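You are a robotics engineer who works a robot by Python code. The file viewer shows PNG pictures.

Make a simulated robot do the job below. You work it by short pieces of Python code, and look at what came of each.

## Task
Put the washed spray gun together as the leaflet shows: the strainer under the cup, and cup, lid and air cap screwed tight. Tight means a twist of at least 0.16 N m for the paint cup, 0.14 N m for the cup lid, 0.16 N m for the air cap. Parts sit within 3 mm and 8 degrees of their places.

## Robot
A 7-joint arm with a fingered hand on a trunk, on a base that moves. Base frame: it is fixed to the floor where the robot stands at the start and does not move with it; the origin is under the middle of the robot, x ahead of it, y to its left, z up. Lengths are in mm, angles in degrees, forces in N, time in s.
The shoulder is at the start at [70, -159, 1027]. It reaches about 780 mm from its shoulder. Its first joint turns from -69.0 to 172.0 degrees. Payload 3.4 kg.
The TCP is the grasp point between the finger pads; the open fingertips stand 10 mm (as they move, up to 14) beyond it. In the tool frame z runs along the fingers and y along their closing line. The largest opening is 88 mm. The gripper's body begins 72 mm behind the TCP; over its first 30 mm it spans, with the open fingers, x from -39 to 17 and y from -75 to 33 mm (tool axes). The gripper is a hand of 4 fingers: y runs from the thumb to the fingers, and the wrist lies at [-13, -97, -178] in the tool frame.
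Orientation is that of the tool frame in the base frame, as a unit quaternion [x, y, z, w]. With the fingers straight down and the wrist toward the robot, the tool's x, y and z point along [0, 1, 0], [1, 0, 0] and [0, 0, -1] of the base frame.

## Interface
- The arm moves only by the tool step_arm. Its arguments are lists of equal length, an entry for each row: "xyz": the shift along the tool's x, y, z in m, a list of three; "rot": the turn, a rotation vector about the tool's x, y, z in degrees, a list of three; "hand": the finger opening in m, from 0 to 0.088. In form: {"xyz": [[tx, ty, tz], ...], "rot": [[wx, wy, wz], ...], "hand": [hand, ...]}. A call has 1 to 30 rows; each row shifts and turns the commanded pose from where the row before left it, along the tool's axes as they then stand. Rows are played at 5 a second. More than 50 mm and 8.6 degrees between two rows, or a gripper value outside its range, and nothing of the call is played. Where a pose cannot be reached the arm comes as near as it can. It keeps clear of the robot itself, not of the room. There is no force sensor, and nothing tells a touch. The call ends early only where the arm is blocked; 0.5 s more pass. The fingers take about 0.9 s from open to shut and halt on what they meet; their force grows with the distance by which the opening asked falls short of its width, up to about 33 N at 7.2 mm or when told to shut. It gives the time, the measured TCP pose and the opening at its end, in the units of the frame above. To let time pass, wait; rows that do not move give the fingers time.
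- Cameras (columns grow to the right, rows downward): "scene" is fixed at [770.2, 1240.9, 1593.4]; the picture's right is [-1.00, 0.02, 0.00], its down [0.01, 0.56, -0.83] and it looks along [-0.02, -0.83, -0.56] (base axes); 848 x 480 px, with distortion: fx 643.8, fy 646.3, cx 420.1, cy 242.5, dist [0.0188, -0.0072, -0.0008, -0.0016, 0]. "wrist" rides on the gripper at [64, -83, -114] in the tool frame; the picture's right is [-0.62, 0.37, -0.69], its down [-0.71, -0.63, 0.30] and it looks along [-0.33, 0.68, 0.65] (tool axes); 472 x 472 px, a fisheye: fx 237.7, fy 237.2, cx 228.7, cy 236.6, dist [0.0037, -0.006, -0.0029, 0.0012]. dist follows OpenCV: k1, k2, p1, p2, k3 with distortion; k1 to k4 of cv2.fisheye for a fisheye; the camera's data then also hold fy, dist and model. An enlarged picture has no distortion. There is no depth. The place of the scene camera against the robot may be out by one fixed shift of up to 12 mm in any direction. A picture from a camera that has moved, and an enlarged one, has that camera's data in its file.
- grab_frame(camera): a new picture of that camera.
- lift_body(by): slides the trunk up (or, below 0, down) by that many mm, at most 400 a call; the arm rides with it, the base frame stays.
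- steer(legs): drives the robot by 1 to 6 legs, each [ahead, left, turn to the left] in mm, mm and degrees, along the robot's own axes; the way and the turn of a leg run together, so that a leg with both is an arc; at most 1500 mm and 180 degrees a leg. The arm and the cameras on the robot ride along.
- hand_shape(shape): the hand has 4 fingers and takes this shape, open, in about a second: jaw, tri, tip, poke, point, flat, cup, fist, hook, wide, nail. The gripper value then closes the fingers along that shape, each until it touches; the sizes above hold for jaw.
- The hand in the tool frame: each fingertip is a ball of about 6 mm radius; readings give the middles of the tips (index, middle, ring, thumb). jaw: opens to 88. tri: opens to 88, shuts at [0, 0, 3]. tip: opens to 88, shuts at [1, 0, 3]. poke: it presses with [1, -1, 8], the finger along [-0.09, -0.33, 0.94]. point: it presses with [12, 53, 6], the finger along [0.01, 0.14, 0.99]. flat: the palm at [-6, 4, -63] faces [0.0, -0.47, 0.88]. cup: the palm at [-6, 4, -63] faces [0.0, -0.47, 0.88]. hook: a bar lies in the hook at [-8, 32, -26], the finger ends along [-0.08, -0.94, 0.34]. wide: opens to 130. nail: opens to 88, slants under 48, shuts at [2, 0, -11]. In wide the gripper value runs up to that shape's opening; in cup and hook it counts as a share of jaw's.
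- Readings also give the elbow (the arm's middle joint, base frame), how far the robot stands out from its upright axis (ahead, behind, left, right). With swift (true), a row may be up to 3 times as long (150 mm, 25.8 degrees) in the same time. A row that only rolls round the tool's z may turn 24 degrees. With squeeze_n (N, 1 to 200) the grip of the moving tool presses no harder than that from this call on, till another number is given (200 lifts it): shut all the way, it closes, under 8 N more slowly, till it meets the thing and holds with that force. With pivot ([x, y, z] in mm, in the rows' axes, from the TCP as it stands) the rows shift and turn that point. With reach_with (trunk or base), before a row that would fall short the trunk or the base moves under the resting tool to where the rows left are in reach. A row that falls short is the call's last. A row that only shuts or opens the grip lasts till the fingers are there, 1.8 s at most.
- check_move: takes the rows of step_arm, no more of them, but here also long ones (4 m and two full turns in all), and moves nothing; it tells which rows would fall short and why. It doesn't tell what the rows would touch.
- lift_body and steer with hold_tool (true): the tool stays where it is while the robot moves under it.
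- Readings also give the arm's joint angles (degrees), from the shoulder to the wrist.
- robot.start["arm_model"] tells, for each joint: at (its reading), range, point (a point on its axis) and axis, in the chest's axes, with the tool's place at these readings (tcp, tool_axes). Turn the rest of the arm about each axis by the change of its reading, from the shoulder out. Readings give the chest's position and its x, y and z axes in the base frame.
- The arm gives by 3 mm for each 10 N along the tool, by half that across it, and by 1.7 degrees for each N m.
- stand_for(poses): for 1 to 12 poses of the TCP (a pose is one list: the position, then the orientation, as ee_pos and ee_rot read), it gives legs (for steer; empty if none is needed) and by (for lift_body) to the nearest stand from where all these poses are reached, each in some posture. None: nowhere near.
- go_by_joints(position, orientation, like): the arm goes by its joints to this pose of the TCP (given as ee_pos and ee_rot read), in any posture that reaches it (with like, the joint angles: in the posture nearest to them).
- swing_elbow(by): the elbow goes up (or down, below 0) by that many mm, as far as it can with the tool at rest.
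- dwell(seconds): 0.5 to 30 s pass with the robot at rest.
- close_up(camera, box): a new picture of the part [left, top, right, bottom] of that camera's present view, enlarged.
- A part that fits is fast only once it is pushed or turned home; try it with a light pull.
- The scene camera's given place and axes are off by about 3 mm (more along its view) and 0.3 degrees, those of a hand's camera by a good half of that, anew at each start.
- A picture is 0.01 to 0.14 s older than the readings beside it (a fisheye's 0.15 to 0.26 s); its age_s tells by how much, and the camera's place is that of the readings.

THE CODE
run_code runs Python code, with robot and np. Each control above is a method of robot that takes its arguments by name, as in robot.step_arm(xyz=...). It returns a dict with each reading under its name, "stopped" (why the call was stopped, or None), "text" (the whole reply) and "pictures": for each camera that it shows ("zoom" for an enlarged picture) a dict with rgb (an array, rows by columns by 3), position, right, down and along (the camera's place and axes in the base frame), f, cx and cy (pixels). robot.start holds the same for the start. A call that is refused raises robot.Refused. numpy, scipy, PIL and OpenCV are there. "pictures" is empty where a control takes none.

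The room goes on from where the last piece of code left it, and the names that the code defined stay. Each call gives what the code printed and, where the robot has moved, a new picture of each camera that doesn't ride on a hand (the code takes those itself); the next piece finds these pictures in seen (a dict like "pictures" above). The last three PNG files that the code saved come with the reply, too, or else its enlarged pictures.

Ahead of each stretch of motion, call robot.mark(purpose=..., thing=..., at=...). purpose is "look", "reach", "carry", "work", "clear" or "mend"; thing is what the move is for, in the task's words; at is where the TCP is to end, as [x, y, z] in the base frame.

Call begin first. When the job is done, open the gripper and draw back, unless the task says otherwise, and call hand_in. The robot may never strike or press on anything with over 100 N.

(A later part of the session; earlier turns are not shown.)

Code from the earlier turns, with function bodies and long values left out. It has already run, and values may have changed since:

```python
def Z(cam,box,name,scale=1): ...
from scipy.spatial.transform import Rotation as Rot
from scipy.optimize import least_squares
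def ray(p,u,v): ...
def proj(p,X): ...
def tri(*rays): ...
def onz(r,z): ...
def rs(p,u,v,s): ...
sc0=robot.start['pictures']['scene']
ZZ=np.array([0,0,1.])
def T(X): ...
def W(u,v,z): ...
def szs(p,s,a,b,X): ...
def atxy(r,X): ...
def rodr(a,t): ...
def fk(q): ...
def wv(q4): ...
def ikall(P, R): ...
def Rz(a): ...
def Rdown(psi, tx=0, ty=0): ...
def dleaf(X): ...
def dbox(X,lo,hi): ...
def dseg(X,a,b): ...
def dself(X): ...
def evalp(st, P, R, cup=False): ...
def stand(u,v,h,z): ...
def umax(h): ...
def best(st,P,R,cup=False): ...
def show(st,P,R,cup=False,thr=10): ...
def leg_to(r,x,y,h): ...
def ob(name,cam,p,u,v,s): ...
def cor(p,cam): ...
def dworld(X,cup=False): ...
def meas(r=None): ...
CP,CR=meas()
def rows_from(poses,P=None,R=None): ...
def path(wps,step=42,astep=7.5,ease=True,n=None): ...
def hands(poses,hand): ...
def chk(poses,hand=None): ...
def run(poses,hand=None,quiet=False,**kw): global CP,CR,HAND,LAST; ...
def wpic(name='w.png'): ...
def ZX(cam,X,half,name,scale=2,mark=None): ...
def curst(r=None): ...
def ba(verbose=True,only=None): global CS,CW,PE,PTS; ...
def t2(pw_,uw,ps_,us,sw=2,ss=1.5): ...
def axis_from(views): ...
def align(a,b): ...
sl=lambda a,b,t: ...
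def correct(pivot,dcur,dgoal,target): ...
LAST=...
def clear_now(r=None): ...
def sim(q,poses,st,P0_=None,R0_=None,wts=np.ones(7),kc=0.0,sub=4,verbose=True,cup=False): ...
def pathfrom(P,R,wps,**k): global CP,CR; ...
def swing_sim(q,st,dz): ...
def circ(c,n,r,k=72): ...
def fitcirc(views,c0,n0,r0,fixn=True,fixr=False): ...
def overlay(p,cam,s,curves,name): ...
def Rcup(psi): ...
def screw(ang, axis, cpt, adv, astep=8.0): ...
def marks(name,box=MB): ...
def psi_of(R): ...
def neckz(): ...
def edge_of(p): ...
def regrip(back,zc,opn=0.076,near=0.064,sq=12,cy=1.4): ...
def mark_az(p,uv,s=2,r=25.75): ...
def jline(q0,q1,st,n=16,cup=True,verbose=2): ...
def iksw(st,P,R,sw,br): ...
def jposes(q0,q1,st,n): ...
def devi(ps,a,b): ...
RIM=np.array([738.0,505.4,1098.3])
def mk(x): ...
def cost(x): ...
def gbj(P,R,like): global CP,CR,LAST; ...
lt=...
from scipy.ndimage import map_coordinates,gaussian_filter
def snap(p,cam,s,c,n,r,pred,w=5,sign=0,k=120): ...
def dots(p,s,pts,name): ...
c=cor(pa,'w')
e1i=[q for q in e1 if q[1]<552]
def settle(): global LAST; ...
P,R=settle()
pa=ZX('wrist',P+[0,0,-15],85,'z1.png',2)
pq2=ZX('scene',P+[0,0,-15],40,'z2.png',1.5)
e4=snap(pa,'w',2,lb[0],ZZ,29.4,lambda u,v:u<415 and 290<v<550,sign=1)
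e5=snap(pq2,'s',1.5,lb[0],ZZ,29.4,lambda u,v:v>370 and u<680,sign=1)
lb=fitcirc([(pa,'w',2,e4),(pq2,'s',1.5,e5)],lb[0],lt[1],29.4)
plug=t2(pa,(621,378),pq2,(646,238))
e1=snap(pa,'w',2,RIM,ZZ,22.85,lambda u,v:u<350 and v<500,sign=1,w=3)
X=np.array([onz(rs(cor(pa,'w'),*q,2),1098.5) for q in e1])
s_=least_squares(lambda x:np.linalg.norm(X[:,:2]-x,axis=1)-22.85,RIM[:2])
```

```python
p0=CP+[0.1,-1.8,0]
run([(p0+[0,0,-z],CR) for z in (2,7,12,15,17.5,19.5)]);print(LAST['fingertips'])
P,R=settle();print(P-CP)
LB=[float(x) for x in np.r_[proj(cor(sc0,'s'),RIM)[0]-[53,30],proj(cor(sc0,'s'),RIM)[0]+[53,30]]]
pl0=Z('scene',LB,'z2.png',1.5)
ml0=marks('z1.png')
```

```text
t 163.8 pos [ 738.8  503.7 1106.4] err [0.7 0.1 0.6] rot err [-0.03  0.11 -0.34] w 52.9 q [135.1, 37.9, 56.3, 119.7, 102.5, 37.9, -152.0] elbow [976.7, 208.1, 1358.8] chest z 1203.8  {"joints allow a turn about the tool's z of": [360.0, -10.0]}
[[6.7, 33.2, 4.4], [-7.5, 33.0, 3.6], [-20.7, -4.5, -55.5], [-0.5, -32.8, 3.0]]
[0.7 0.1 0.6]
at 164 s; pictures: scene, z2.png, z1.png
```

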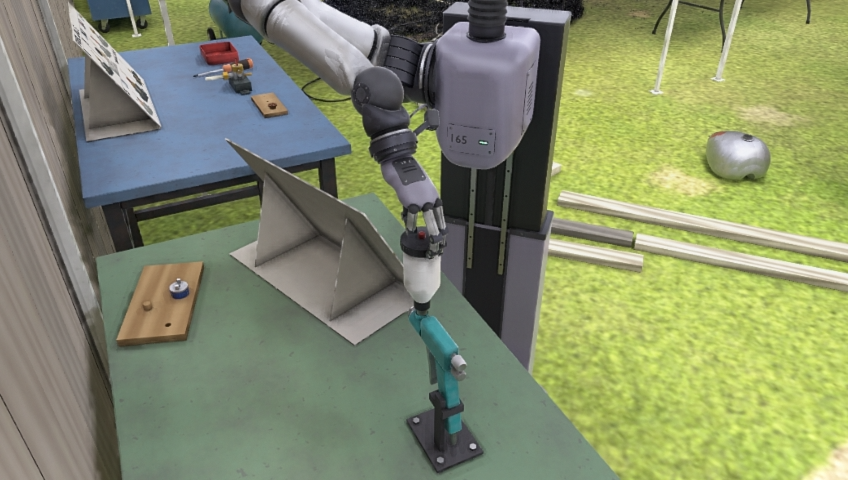

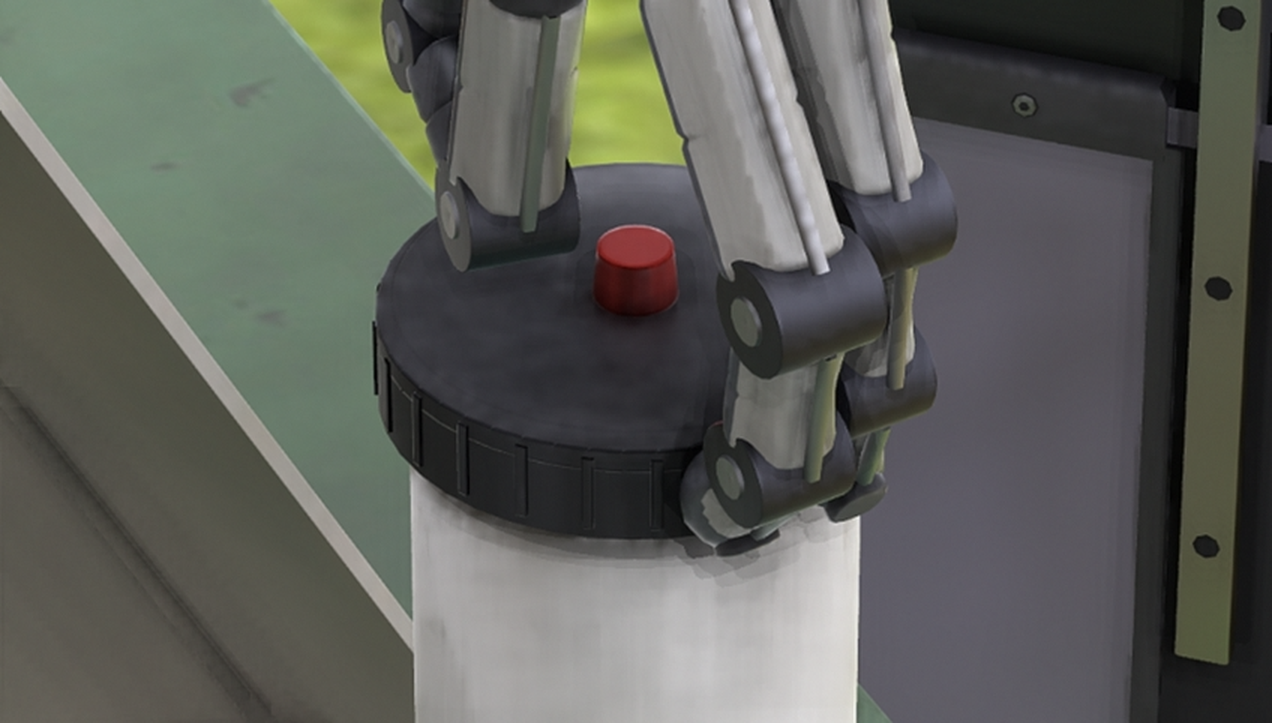

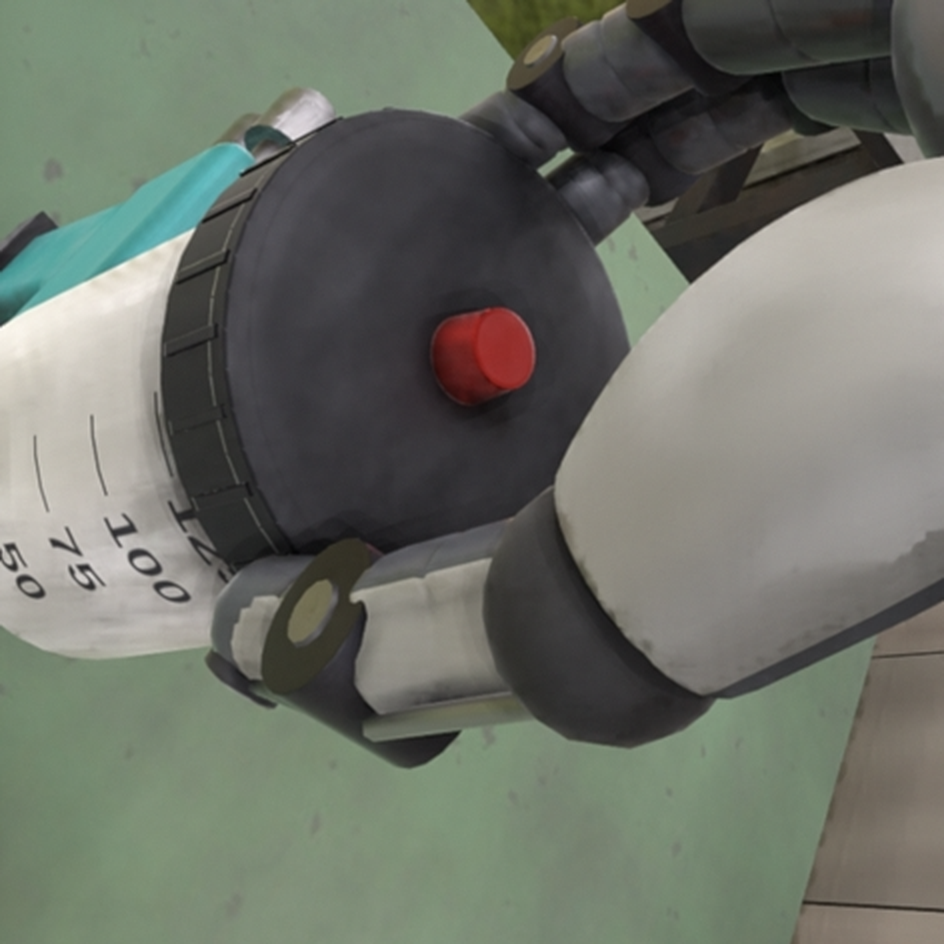

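```python
def plugz(p):
    a=p['rgb'].astype(float);red=((a[...,0]-a[...,1:].max(2))).clip(0,None);red[:,:370]=0;red[:,480:]=0;red[260:]=0
    col=red[:,415:433].mean(1);k=np.argmax(col>0.5*col.max());top=k+2-(col[k-4:k+2]/col[k+3:k+6].mean()).sum()
    o,d=ray(cor(p,'s'),424,top);return round(float((o+d*(RIM[1]-4.3-o[1])/d[1])[2]),2)
def lidedge(p):
    g=p['rgb'].astype(float).mean(2);col=g[:,400:425].mean(1);k=330+np.diff(col[330:420]).argmax();seg=col[k-3:k+5];lo=seg[:2].mean();hi=seg[-2:].mean()
    y=k+5-((seg-lo)/(hi-lo)).sum();o,d=ray(cor(p,'s'),412,y);return round(float((o+d*(RIM[1]+29.4-o[1])/d[1])[2]),2)
print(plugz(pl0),lidedge(pl0))
p0=CP.copy();run([(p0-[0,0,1.5],CR),(p0-[0,0,3],CR)]);print(LAST['fingertips'])
pl1=Z('scene',LB,'z2.png',1.5);print(plugz(pl1),lidedge(pl1))
```

```text
1114.04 1093.93
t 164.9 pos [ 739.3  502.9 1104.6] err [ 1.2 -0.7  1.8] rot err [ 0.06  0.25 -0.34] w 53.0 q [135.1, 37.9, 56.1, 119.9, 102.0, 37.6, -151.5] elbow [978.4, 205.9, 1358.4] chest z 1203.4  {"joints allow a turn about the tool's z of": [360.0, -10.0]}
[[6.7, 33.2, 4.4], [-6.4, 33.6, 3.1], [-20.7, -4.5, -55.5], [0.3, -32.5, 2.9]]
1114.03 1093.93
at 165 s; pictures: scene, z2.png
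```

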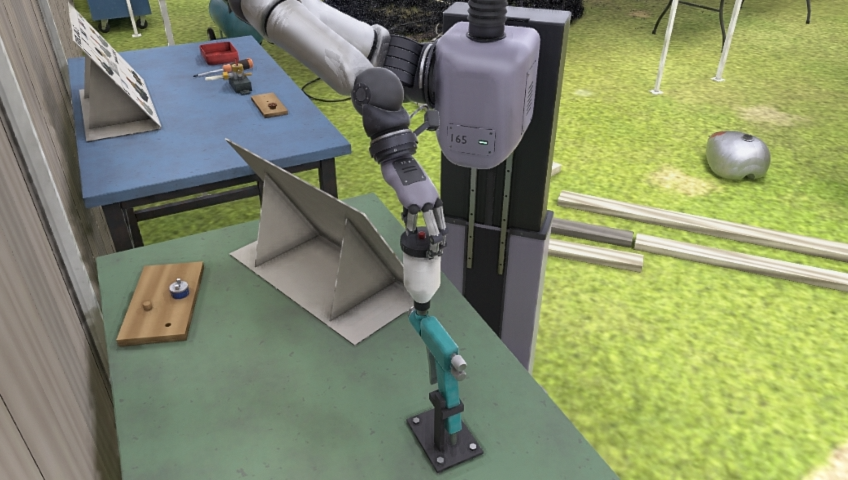

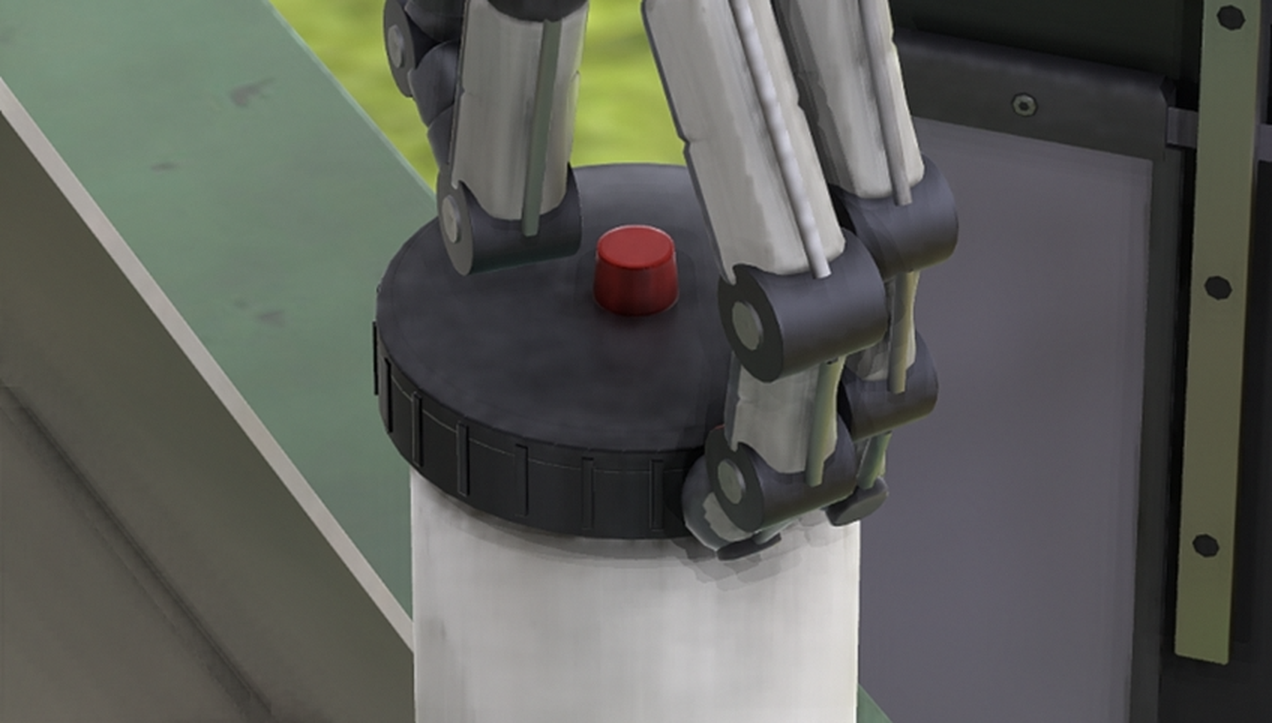

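```python
robot.mark(purpose='work',thing='cup lid',at=[738.,505.,1103.])
AXC=CP+CR@[0.2,1.7,0];print(AXC)
ps=screw(200,-ZZ,AXC,0.2)
if chk(ps)['text'].startswith('every'):
    run(ps);print(LAST['fingertips'])
    pl1=Z('scene',LB,'z2.png',1.5);print(plugz(pl1),lidedge(pl1));ml1=marks('z1.png')
```

```text
[ 737.13  505.01 1102.8 ]
25 every row is in reach
fingertips at the last pose, as now bent (base frame): [[749.0, 475.0, 1099.0], [735.0, 472.0, 1100.0], [716.0, 507.0, 1158.0], [733.0, 538.0, 1100.0]]
t 170.5 pos [ 738.9  507.4 1103.3] err [2.21 0.74 0.7 ] rot err [-0.33 -0.25  0.15] w 51.8 q [125.9, -5.6, 44.8, 65.1, 156.1, 107.8, 16.2] elbow [810.8, 333.6, 1349.2] chest z 1203.6  {"joints allow a turn about the tool's z of": [160.0, -210.0]}
[[8.7, 33.1, 3.1], [-6.4, 33.6, 3.1], [-20.7, -4.5, -55.5], [0.4, -32.3, 1.7]]
1104.28 1089.53
at 170 s; pictures: scene, z2.png, z1.png
```

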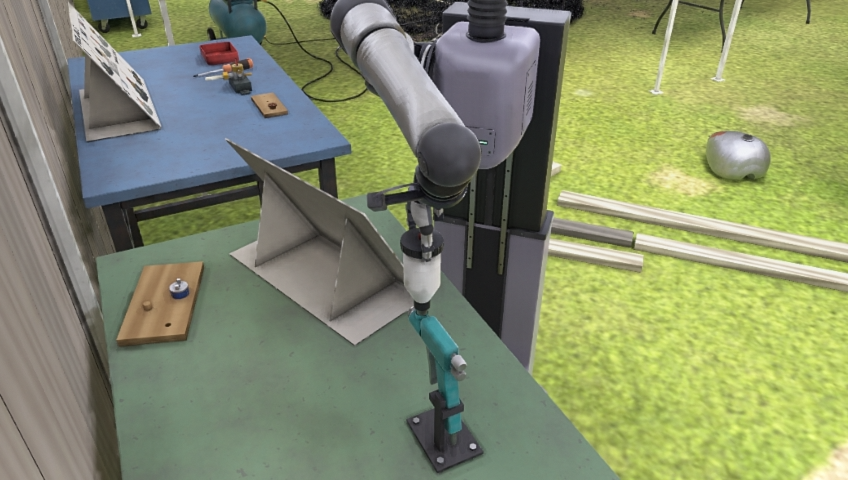

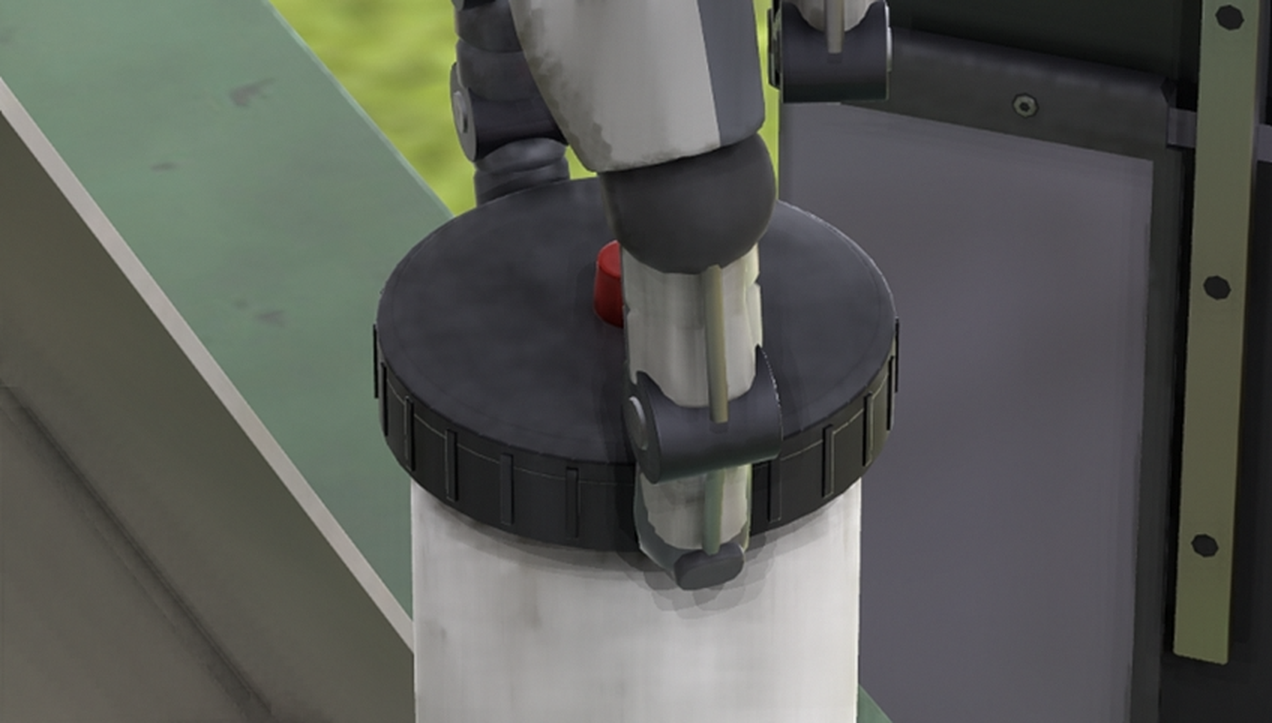

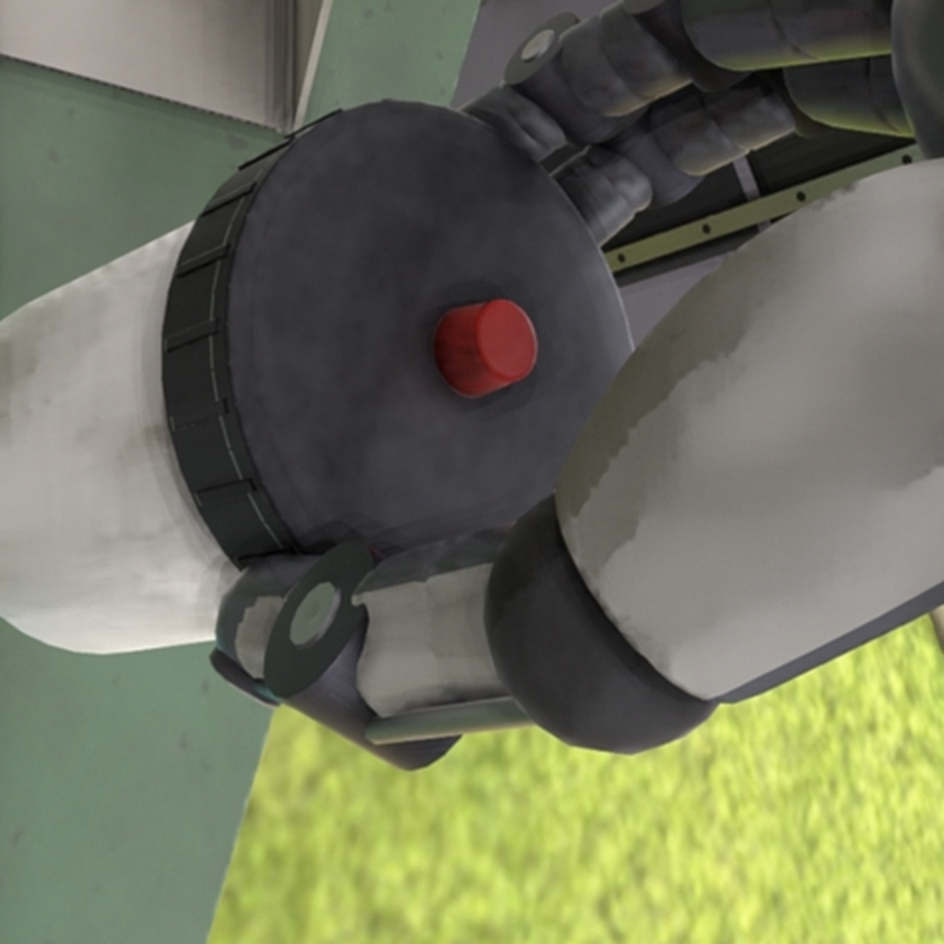

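```python
def lidz(p,z0):
    c=cor(p,'s');g=gaussian_filter(p['rgb'].astype(float).mean(2),.6);zs=np.arange(z0-2.2,z0+1.2,.05);out=[]
    for az in np.radians(np.arange(50,128,2.)):
        X=np.array([[RIM[0]+29.4*np.cos(az),RIM[1]+29.4*np.sin(az),z] for z in zs]);uv=proj(c,X);pr=map_coordinates(g,[uv[:,1],uv[:,0]],order=3)
        if pr[-8:].mean()<50 and pr[:8].mean()>75:
            d=-np.gradient(pr);out.append(zs[d.argmax()])
    return (round(float(np.median(out)),2),len(out)) if out else (np.nan,0)
print(lidz(pl0,1094),lidz(pl1,1092.7))
zl=lidz(pl1,1092.7)[0]
def rz_err(): P,R=meas();return np.degrees(Rot.from_matrix(R@CR.T).as_rotvec())[2]
def lidturn(seq):
    global zl,pl1
    for a in seq:
        ps=screw(a,-ZZ,AXC,a/120)
        if not chk(ps)['text'].startswith('every'): return False
        run(ps);print(LAST['fingertips'])
        pl1=Z('scene',LB,'z2.png',1.5);z1,n=lidz(pl1,zl-a/120+.4);got=(zl-z1)*120;print('z',z1,n,'deg',round(got));zl=z1
        if not(got>a-25) or rz_err()>0.5 or LAST['fingertips'][3][0]<-2.4: return False
    return True
lidturn([72,68]);ml1=marks('z1.png')
```

```text
(1093.45, 30) (1092.15, 17)
9 every row is in reach
fingertips at the last pose, as now bent (base frame): [[712.0, 484.0, 1099.0], [705.0, 497.0, 1099.0], [733.0, 526.0, 1157.0], [767.0, 520.0, 1100.0]]
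t 172.8 pos [ 739.5  505.4 1102.8] err [ 0.93 -0.53  0.8 ] rot err [-0.32 -0.07 -0.01] w 53.1 q [113.5, 24.4, 69.8, 81.4, 149.9, 82.5, 90.4] elbow [946.8, 295.1, 1298.7] chest z 1203.8  {"joints allow a turn about the tool's z of": [90.0, -280.0]}
[[7.7, 32.1, 4.3], [-6.5, 32.3, 3.3], [-20.7, -4.5, -55.5], [0.9, -33.0, 3.4]]
z 1091.5 36 deg 78
9 every row is in reach
fingertips at the last pose, as now bent (base frame): [[709.0, 519.0, 1097.0], [719.0, 531.0, 1098.0], [755.0, 517.0, 1156.0], [762.0, 481.0, 1098.0]]
t 175.2 pos [ 738.7  504.1 1102.5] err [0.18 0.08 1.07] rot err [0.12 0.3  0.05] w 52.0 q [137.3, 34.9, 49.2, 113.3, 134.5, 33.2, 161.4] elbow [967.5, 214.2, 1368.4] chest z 1204.6  {"joints allow a turn about the tool's z of": [20.0, -350.0]}
[[6.3, 32.7, 2.7], [-6.9, 33.1, 3.5], [-20.7, -4.5, -55.5], [-1.2, -32.9, 2.5]]
z 1090.93 37 deg 68
at 175 s; pictures: scene, z2.png, z1.png
```

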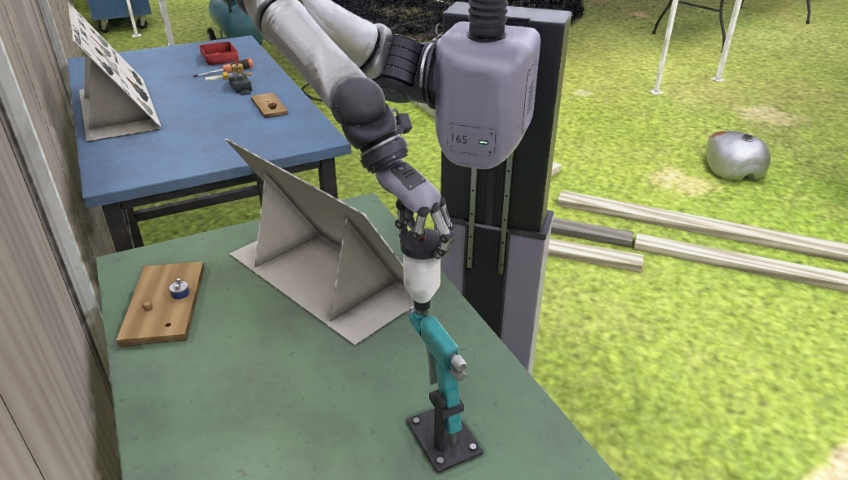

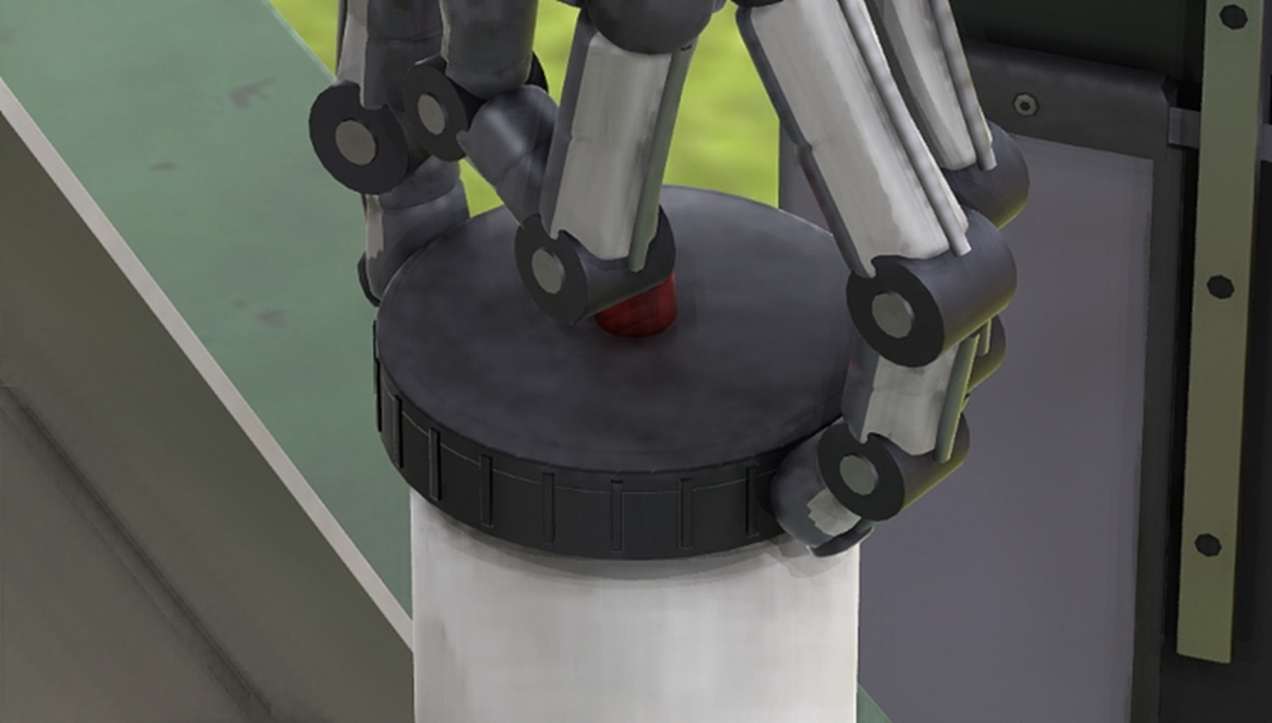

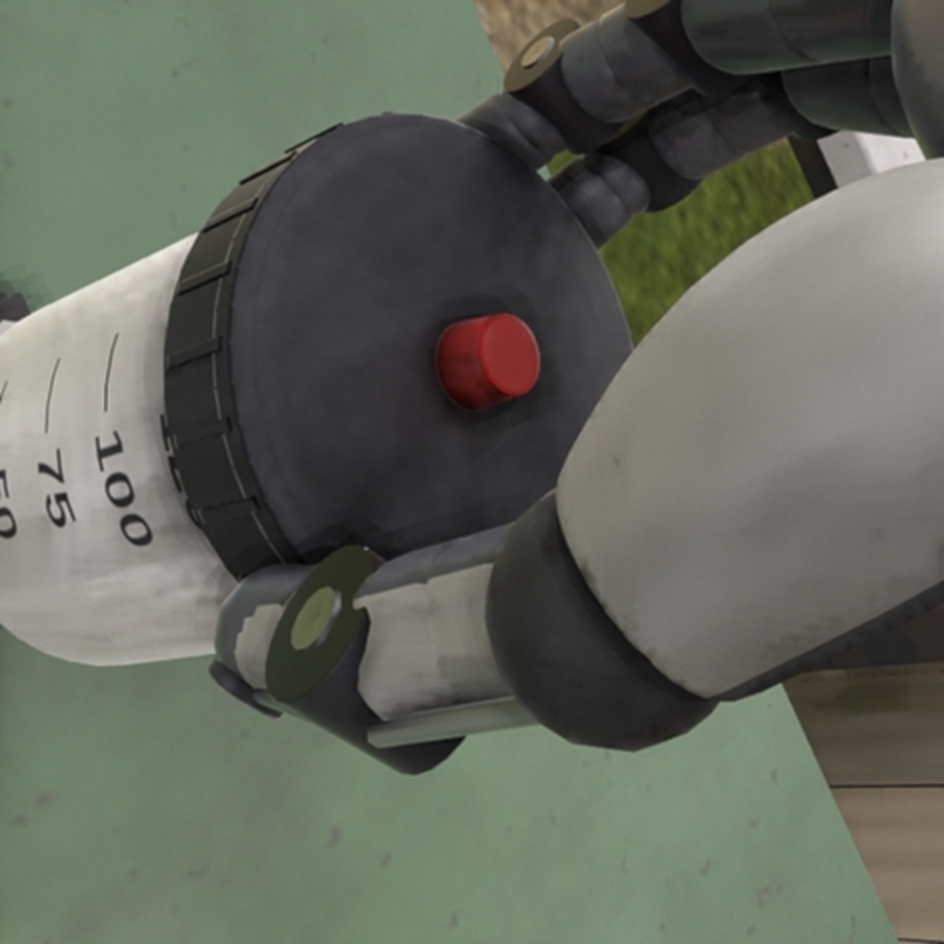

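```python
AXC=np.array([737.4,505.3,0])
if regrip(272,1100.0,opn=0.082,near=0.072,cy=-1.0):
    AXC=CP+CR@[0,1.0,0]
    pl1=Z('scene',LB,'z2.png',1.5);print(lidz(pl1,zl));ml1=marks('z3.png')
    lidturn([56,72,72,68]);ml2=marks('z1.png')
```

```text
20 every row is in reach
fingertips at the last pose, as now bent (base frame): [[752.0, 533.0, 1097.0], [763.0, 525.0, 1097.0], [750.0, 488.0, 1155.0], [716.0, 479.0, 1097.0]]
t 176.7 pos [ 739.2  504.4 1101.9] err [0.68 0.38 0.47] rot err [0.06 0.15 0.05] w 81.5 q [137.4, 34.9, 49.1, 113.5, 134.5, 33.2, 161.4] elbow [967.5, 214.2, 1368.4] chest z 1204.6  {"joints allow a turn about the tool's z of": [20.0, -350.0]}
t 181.3 pos [ 736.   503.  1101.3] err [-0.76 -1.53  1.3 ] rot err [-0.25 -0.03  0.12] w 73.7 q [136.0, 17.9, 61.7, 117.7, 89.1, 74.5, -67.6] elbow [901.7, 262.3, 1392.4] chest z 1204.2  {"joints allow a turn about the tool's z of": [300.0, -80.0]}
t 182.8 pos [ 735.4  502.3 1100.7] err [-1.36 -2.23  0.7 ] rot err [-0.25 -0.03  0.01] w 60.0 q [136.0, 17.9, 61.7, 117.8, 89.2, 74.5, -67.4] elbow [900.1, 259.7, 1393.6] chest z 1204.2  {"joints allow a turn about the tool's z of": [300.0, -80.0]}
[[7.5, 40.4, 5.9], [-6.6, 36.3, 3.1], [-20.6, -6.2, -48.9], [-0.9, -30.3, 2.5]]
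(1090.93, 25)
7 every row is in reach
fingertips at the last pose, as now bent (base frame): [[777.0, 508.0, 1094.0], [772.0, 494.0, 1096.0], [728.0, 485.0, 1148.0], [706.0, 508.0, 1096.0]]
t 184.7 pos [ 734.4  505.8 1099. ] err [-2.01  0.4  -0.53] rot err [ 0.09  0.08 -0.  ] w 58.5 q [132.2, 0.9, 58.9, 93.7, 115.0, 96.7, -31.6] elbow [828.9, 308.3, 1382.7] chest z 1205.1  {"joints allow a turn about the tool's z of": [240.0, -130.0]}
[[7.2, 38.2, 5.1], [-6.6, 36.3, 3.1], [-21.3, -3.9, -54.3], [0.8, -29.4, 3.5]]
z 1090.51 30 deg 50
9 every row is in reach
fingertips at the last pose, as now bent (base frame): [[752.0, 470.0, 1093.0], [738.0, 468.0, 1095.0], [715.0, 505.0, 1153.0], [732.0, 535.0, 1095.0]]
t 186.9 pos [ 737.4  508.3 1099.5] err [0.21 2.02 0.57] rot err [-0.22 -0.14 -0.07] w 59.1 q [123.6, -3.8, 49.7, 65.8, 150.2, 108.9, 16.2] elbow [821.6, 338.6, 1341.2] chest z 1203.6  {"joints allow a turn about the tool's z of": [170.0, -210.0]}
[[8.2, 37.5, 4.9], [-5.9, 36.5, 2.3], [-21.3, -3.9, -54.3], [0.9, -29.8, 2.8]]
z 1089.91 14 deg 72
9 every row is in reach
fingertips at the last pose, as now bent (base frame): [[709.0, 480.0, 1092.0], [703.0, 493.0, 1094.0], [731.0, 526.0, 1152.0], [764.0, 520.0, 1094.0]]
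t 189.3 pos [ 739.7  506.8 1097.5] err [ 1.43  1.   -0.83] rot err [-0.2   0.11  0.1 ] w 59.6 q [113.1, 23.0, 69.4, 79.9, 150.2, 84.6, 86.5] elbow [941.0, 303.0, 1300.7] chest z 1202.9  {"joints allow a turn about the tool's z of": [100.0, -280.0]}
[[7.5, 37.0, 5.7], [-7.2, 34.4, 3.0], [-21.3, -3.9, -54.3], [-2.7, -30.9, 2.3]]
z 1089.46 30 deg 54
at 189 s; pictures: scene, z3.png, z2.png, z1.png
```

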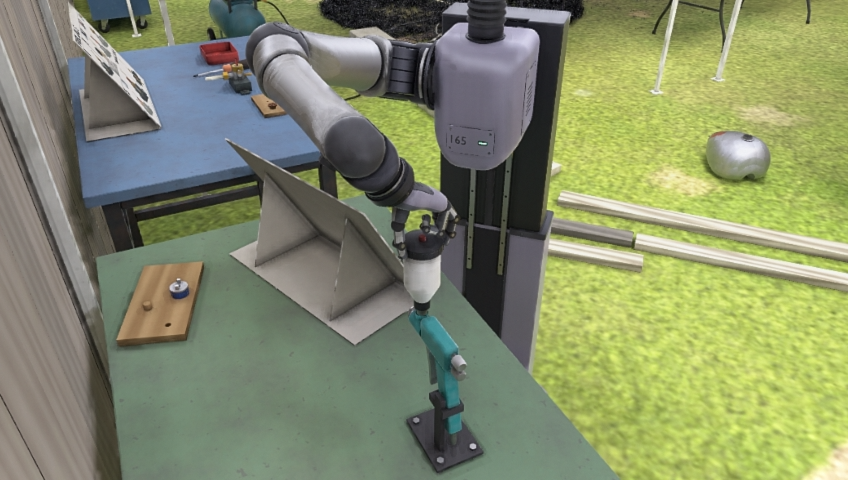

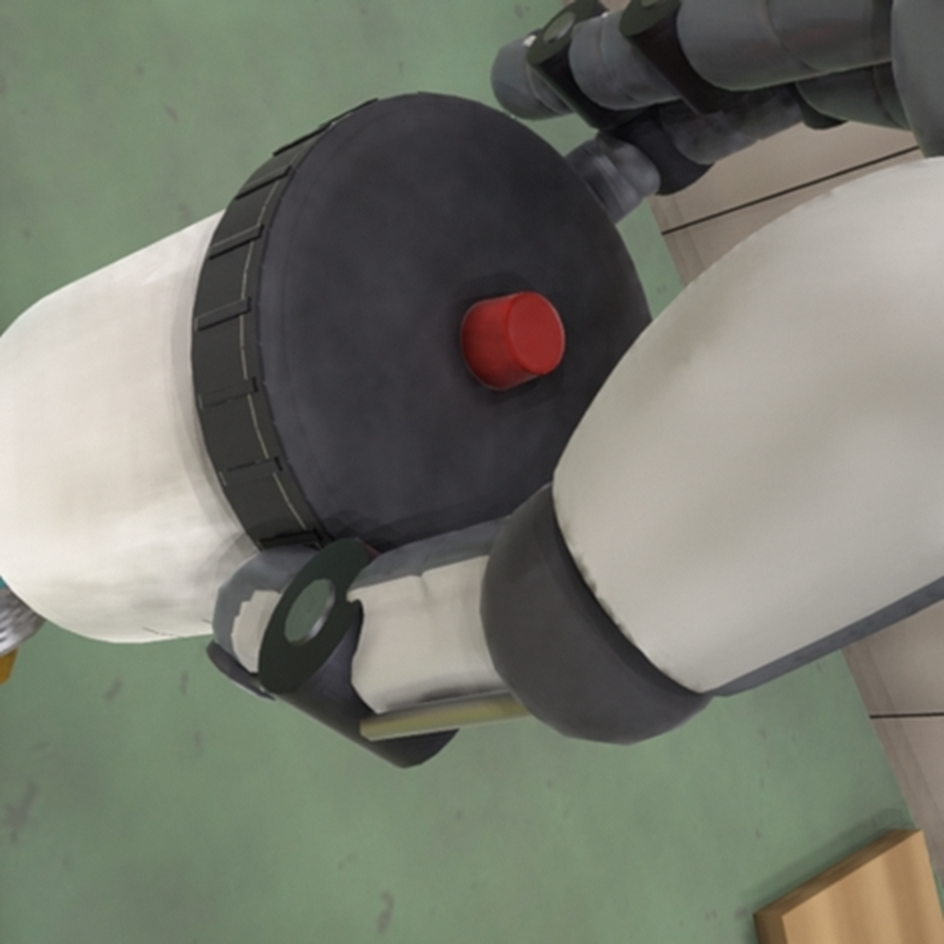

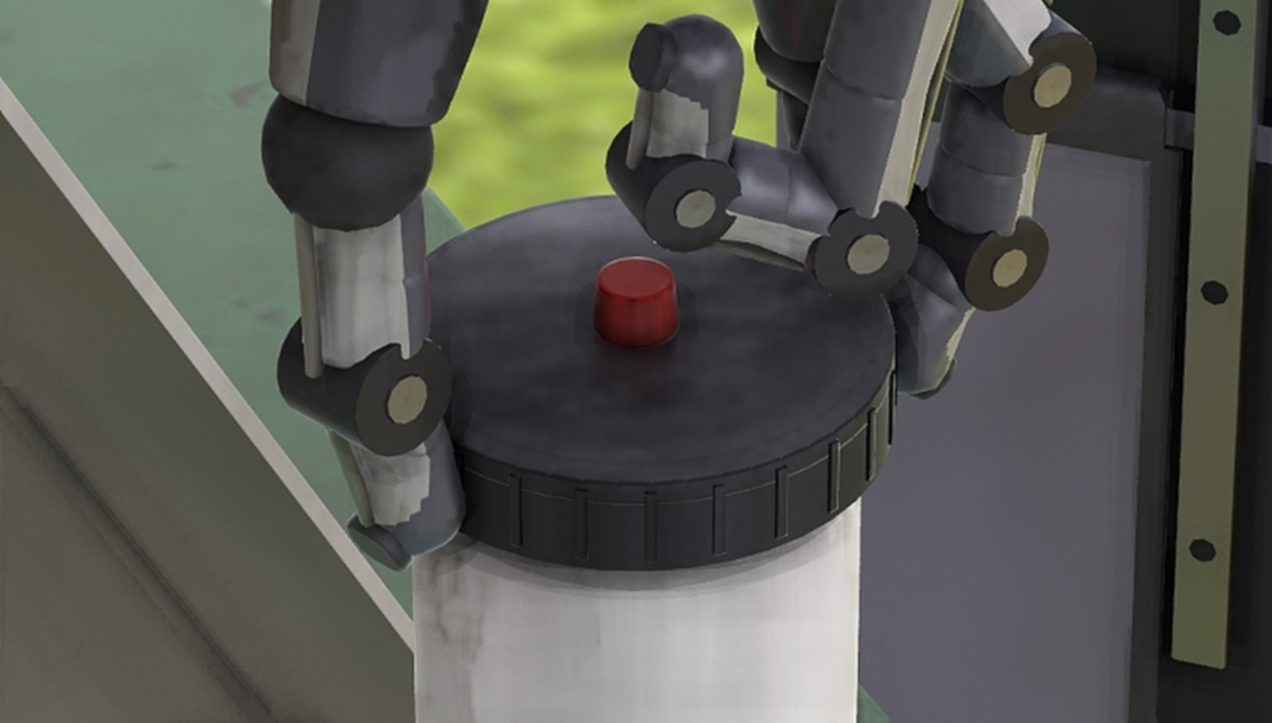

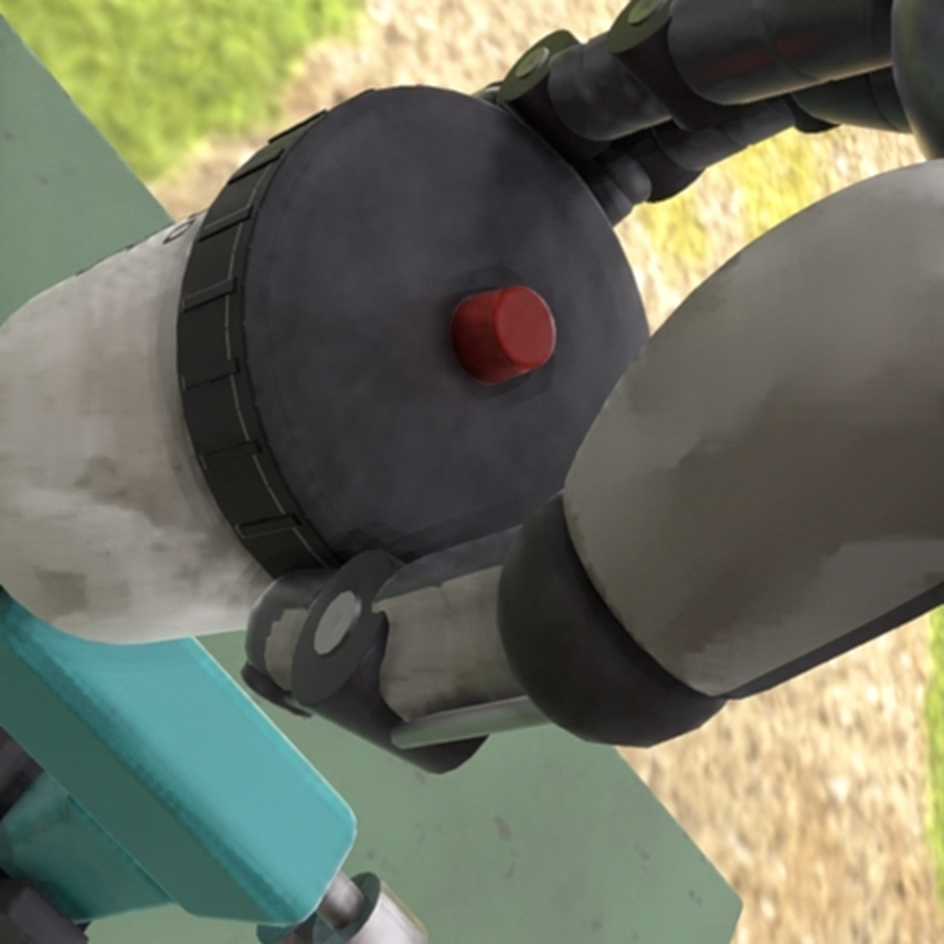

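```python
AXC=CP+CR@[0,2.5,0]
ps=screw(18,-ZZ,AXC,0.0,astep=4)
run(ps,squeeze_n=15);print(LAST['fingertips'])
P,R=settle();print(rz_err(),LAST['fingertips'])
pl2=Z('scene',LB,'z2.png',1.5);print(lidz(pl2,zl));ml3=marks('z1.png')
_,pn=neckz();print('cup edge',edge_of(pn))
```

```text
t 191.0 pos [ 739.4  506.9 1097.9] err [ 0.85  1.83 -0.43] rot err [-0.31 -0.19  0.66] w 54.7 q [113.6, 29.4, 70.4, 87.9, 146.9, 73.2, 102.6] elbow [963.9, 280.1, 1297.4] chest z 1204.0  {"joints allow a turn about the tool's z of": [80.0, -300.0]}
[[5.9, 36.2, 4.2], [-7.9, 33.4, 3.8], [-21.3, -3.9, -54.3], [-2.9, -31.2, 2.1]]
0.5014448253831888 [[5.9, 36.2, 4.2], [-7.9, 33.4, 3.8], [-21.3, -3.9, -54.3], [-1.4, -31.5, 1.4]]
(1089.41, 31)
cup edge 289.6687998264548
at 191 s; pictures: scene, z2.png, z1.png, z3.png
```

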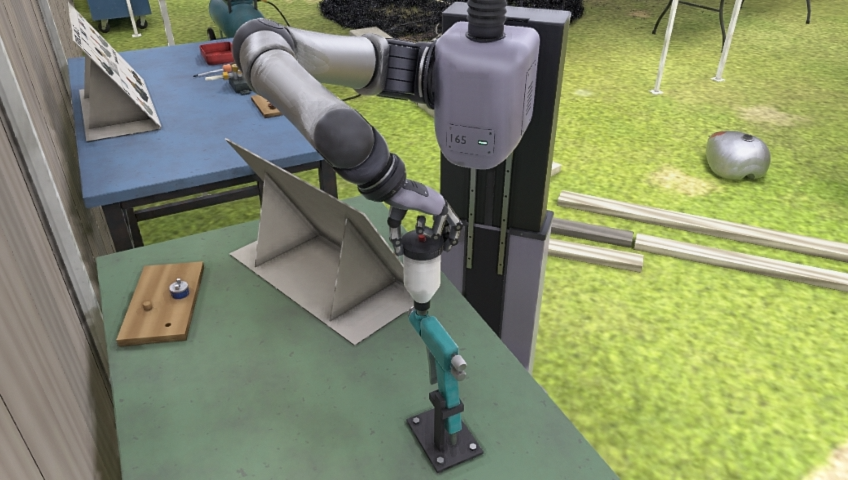

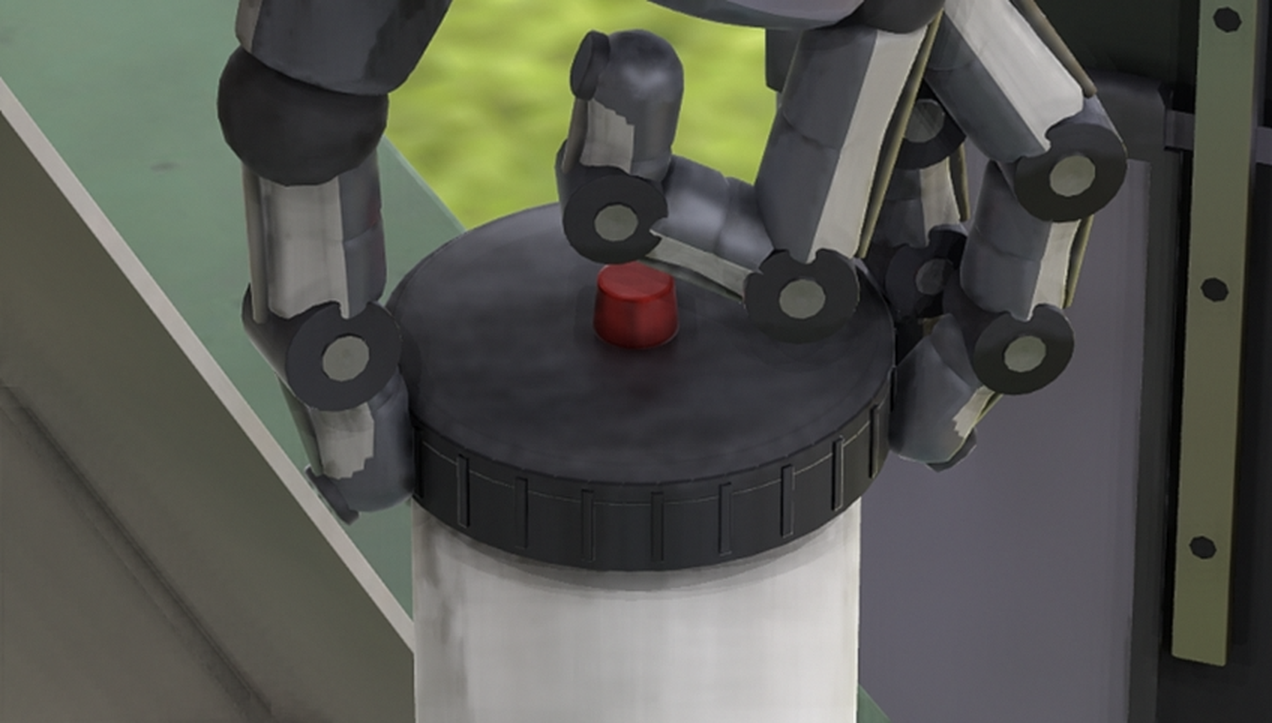

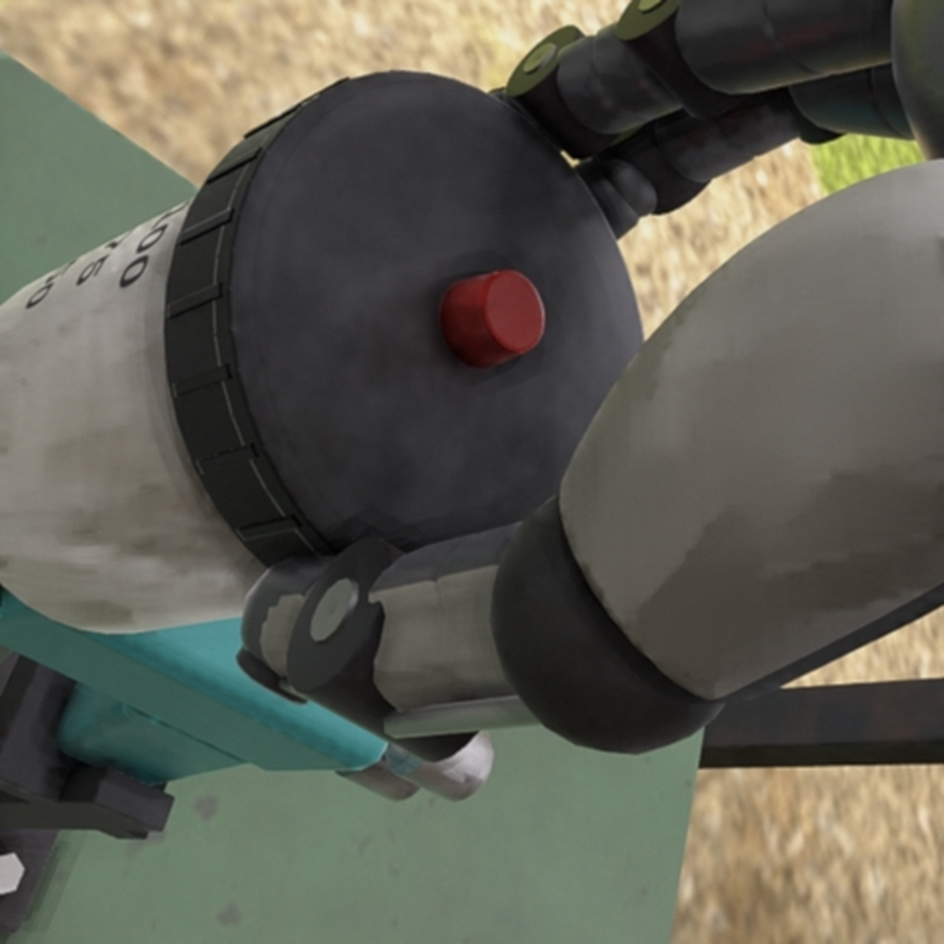

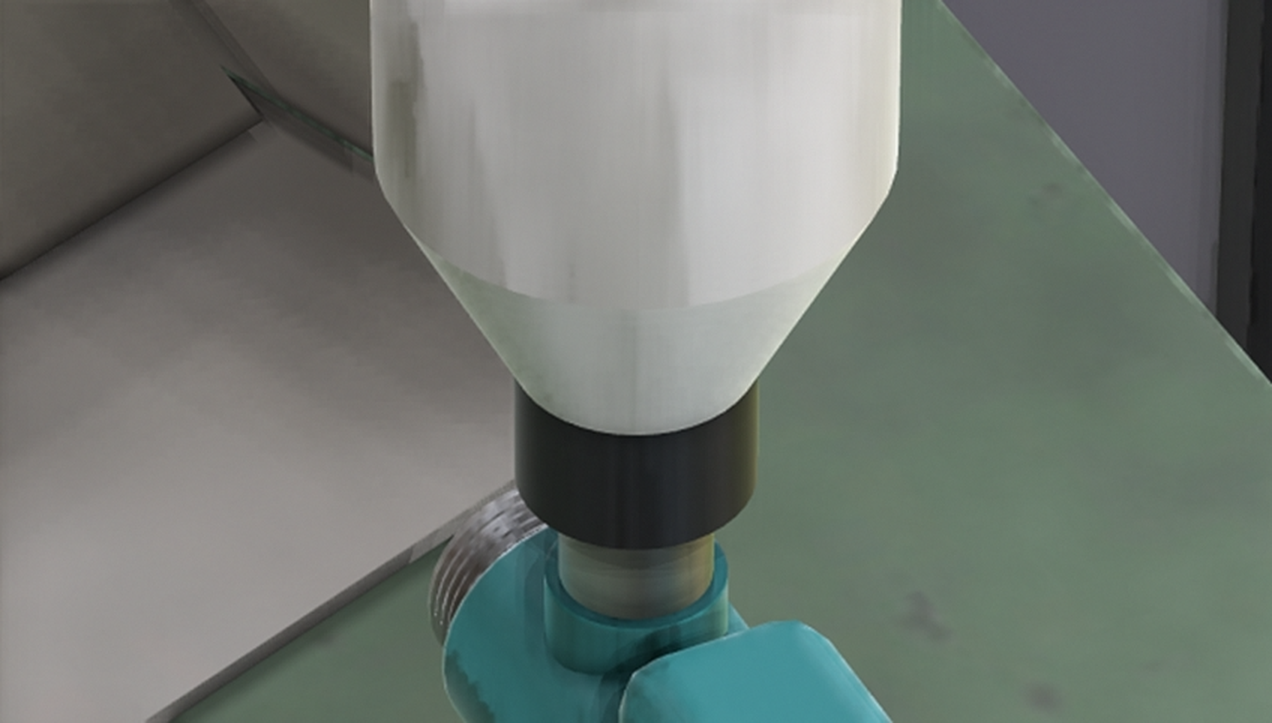

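```python
ps=screw(12,-ZZ,AXC,0.0,astep=4)
run(ps);print(LAST['fingertips'])
pl3=Z('scene',LB,'z2.png',1.5);print(lidz(pl3,zl));ml4=marks('z1.png')
```

```text
t 192.6 pos [ 741.   509.4 1098.1] err [ 2.4   4.85 -0.23] rot err [-0.08  0.08  0.65] w 54.8 q [116.7, 33.2, 67.8, 94.1, 145.6, 64.0, 113.0] elbow [974.6, 262.4, 1306.5] chest z 1204.6  {"joints allow a turn about the tool's z of": [70.0, -310.0]}
[[6.6, 34.8, 6.5], [-8.2, 33.2, 3.3], [-21.3, -3.9, -54.3], [-5.1, -29.9, 1.7]]
(1089.41, 31)
at 193 s; pictures: scene, z2.png, z1.png
```

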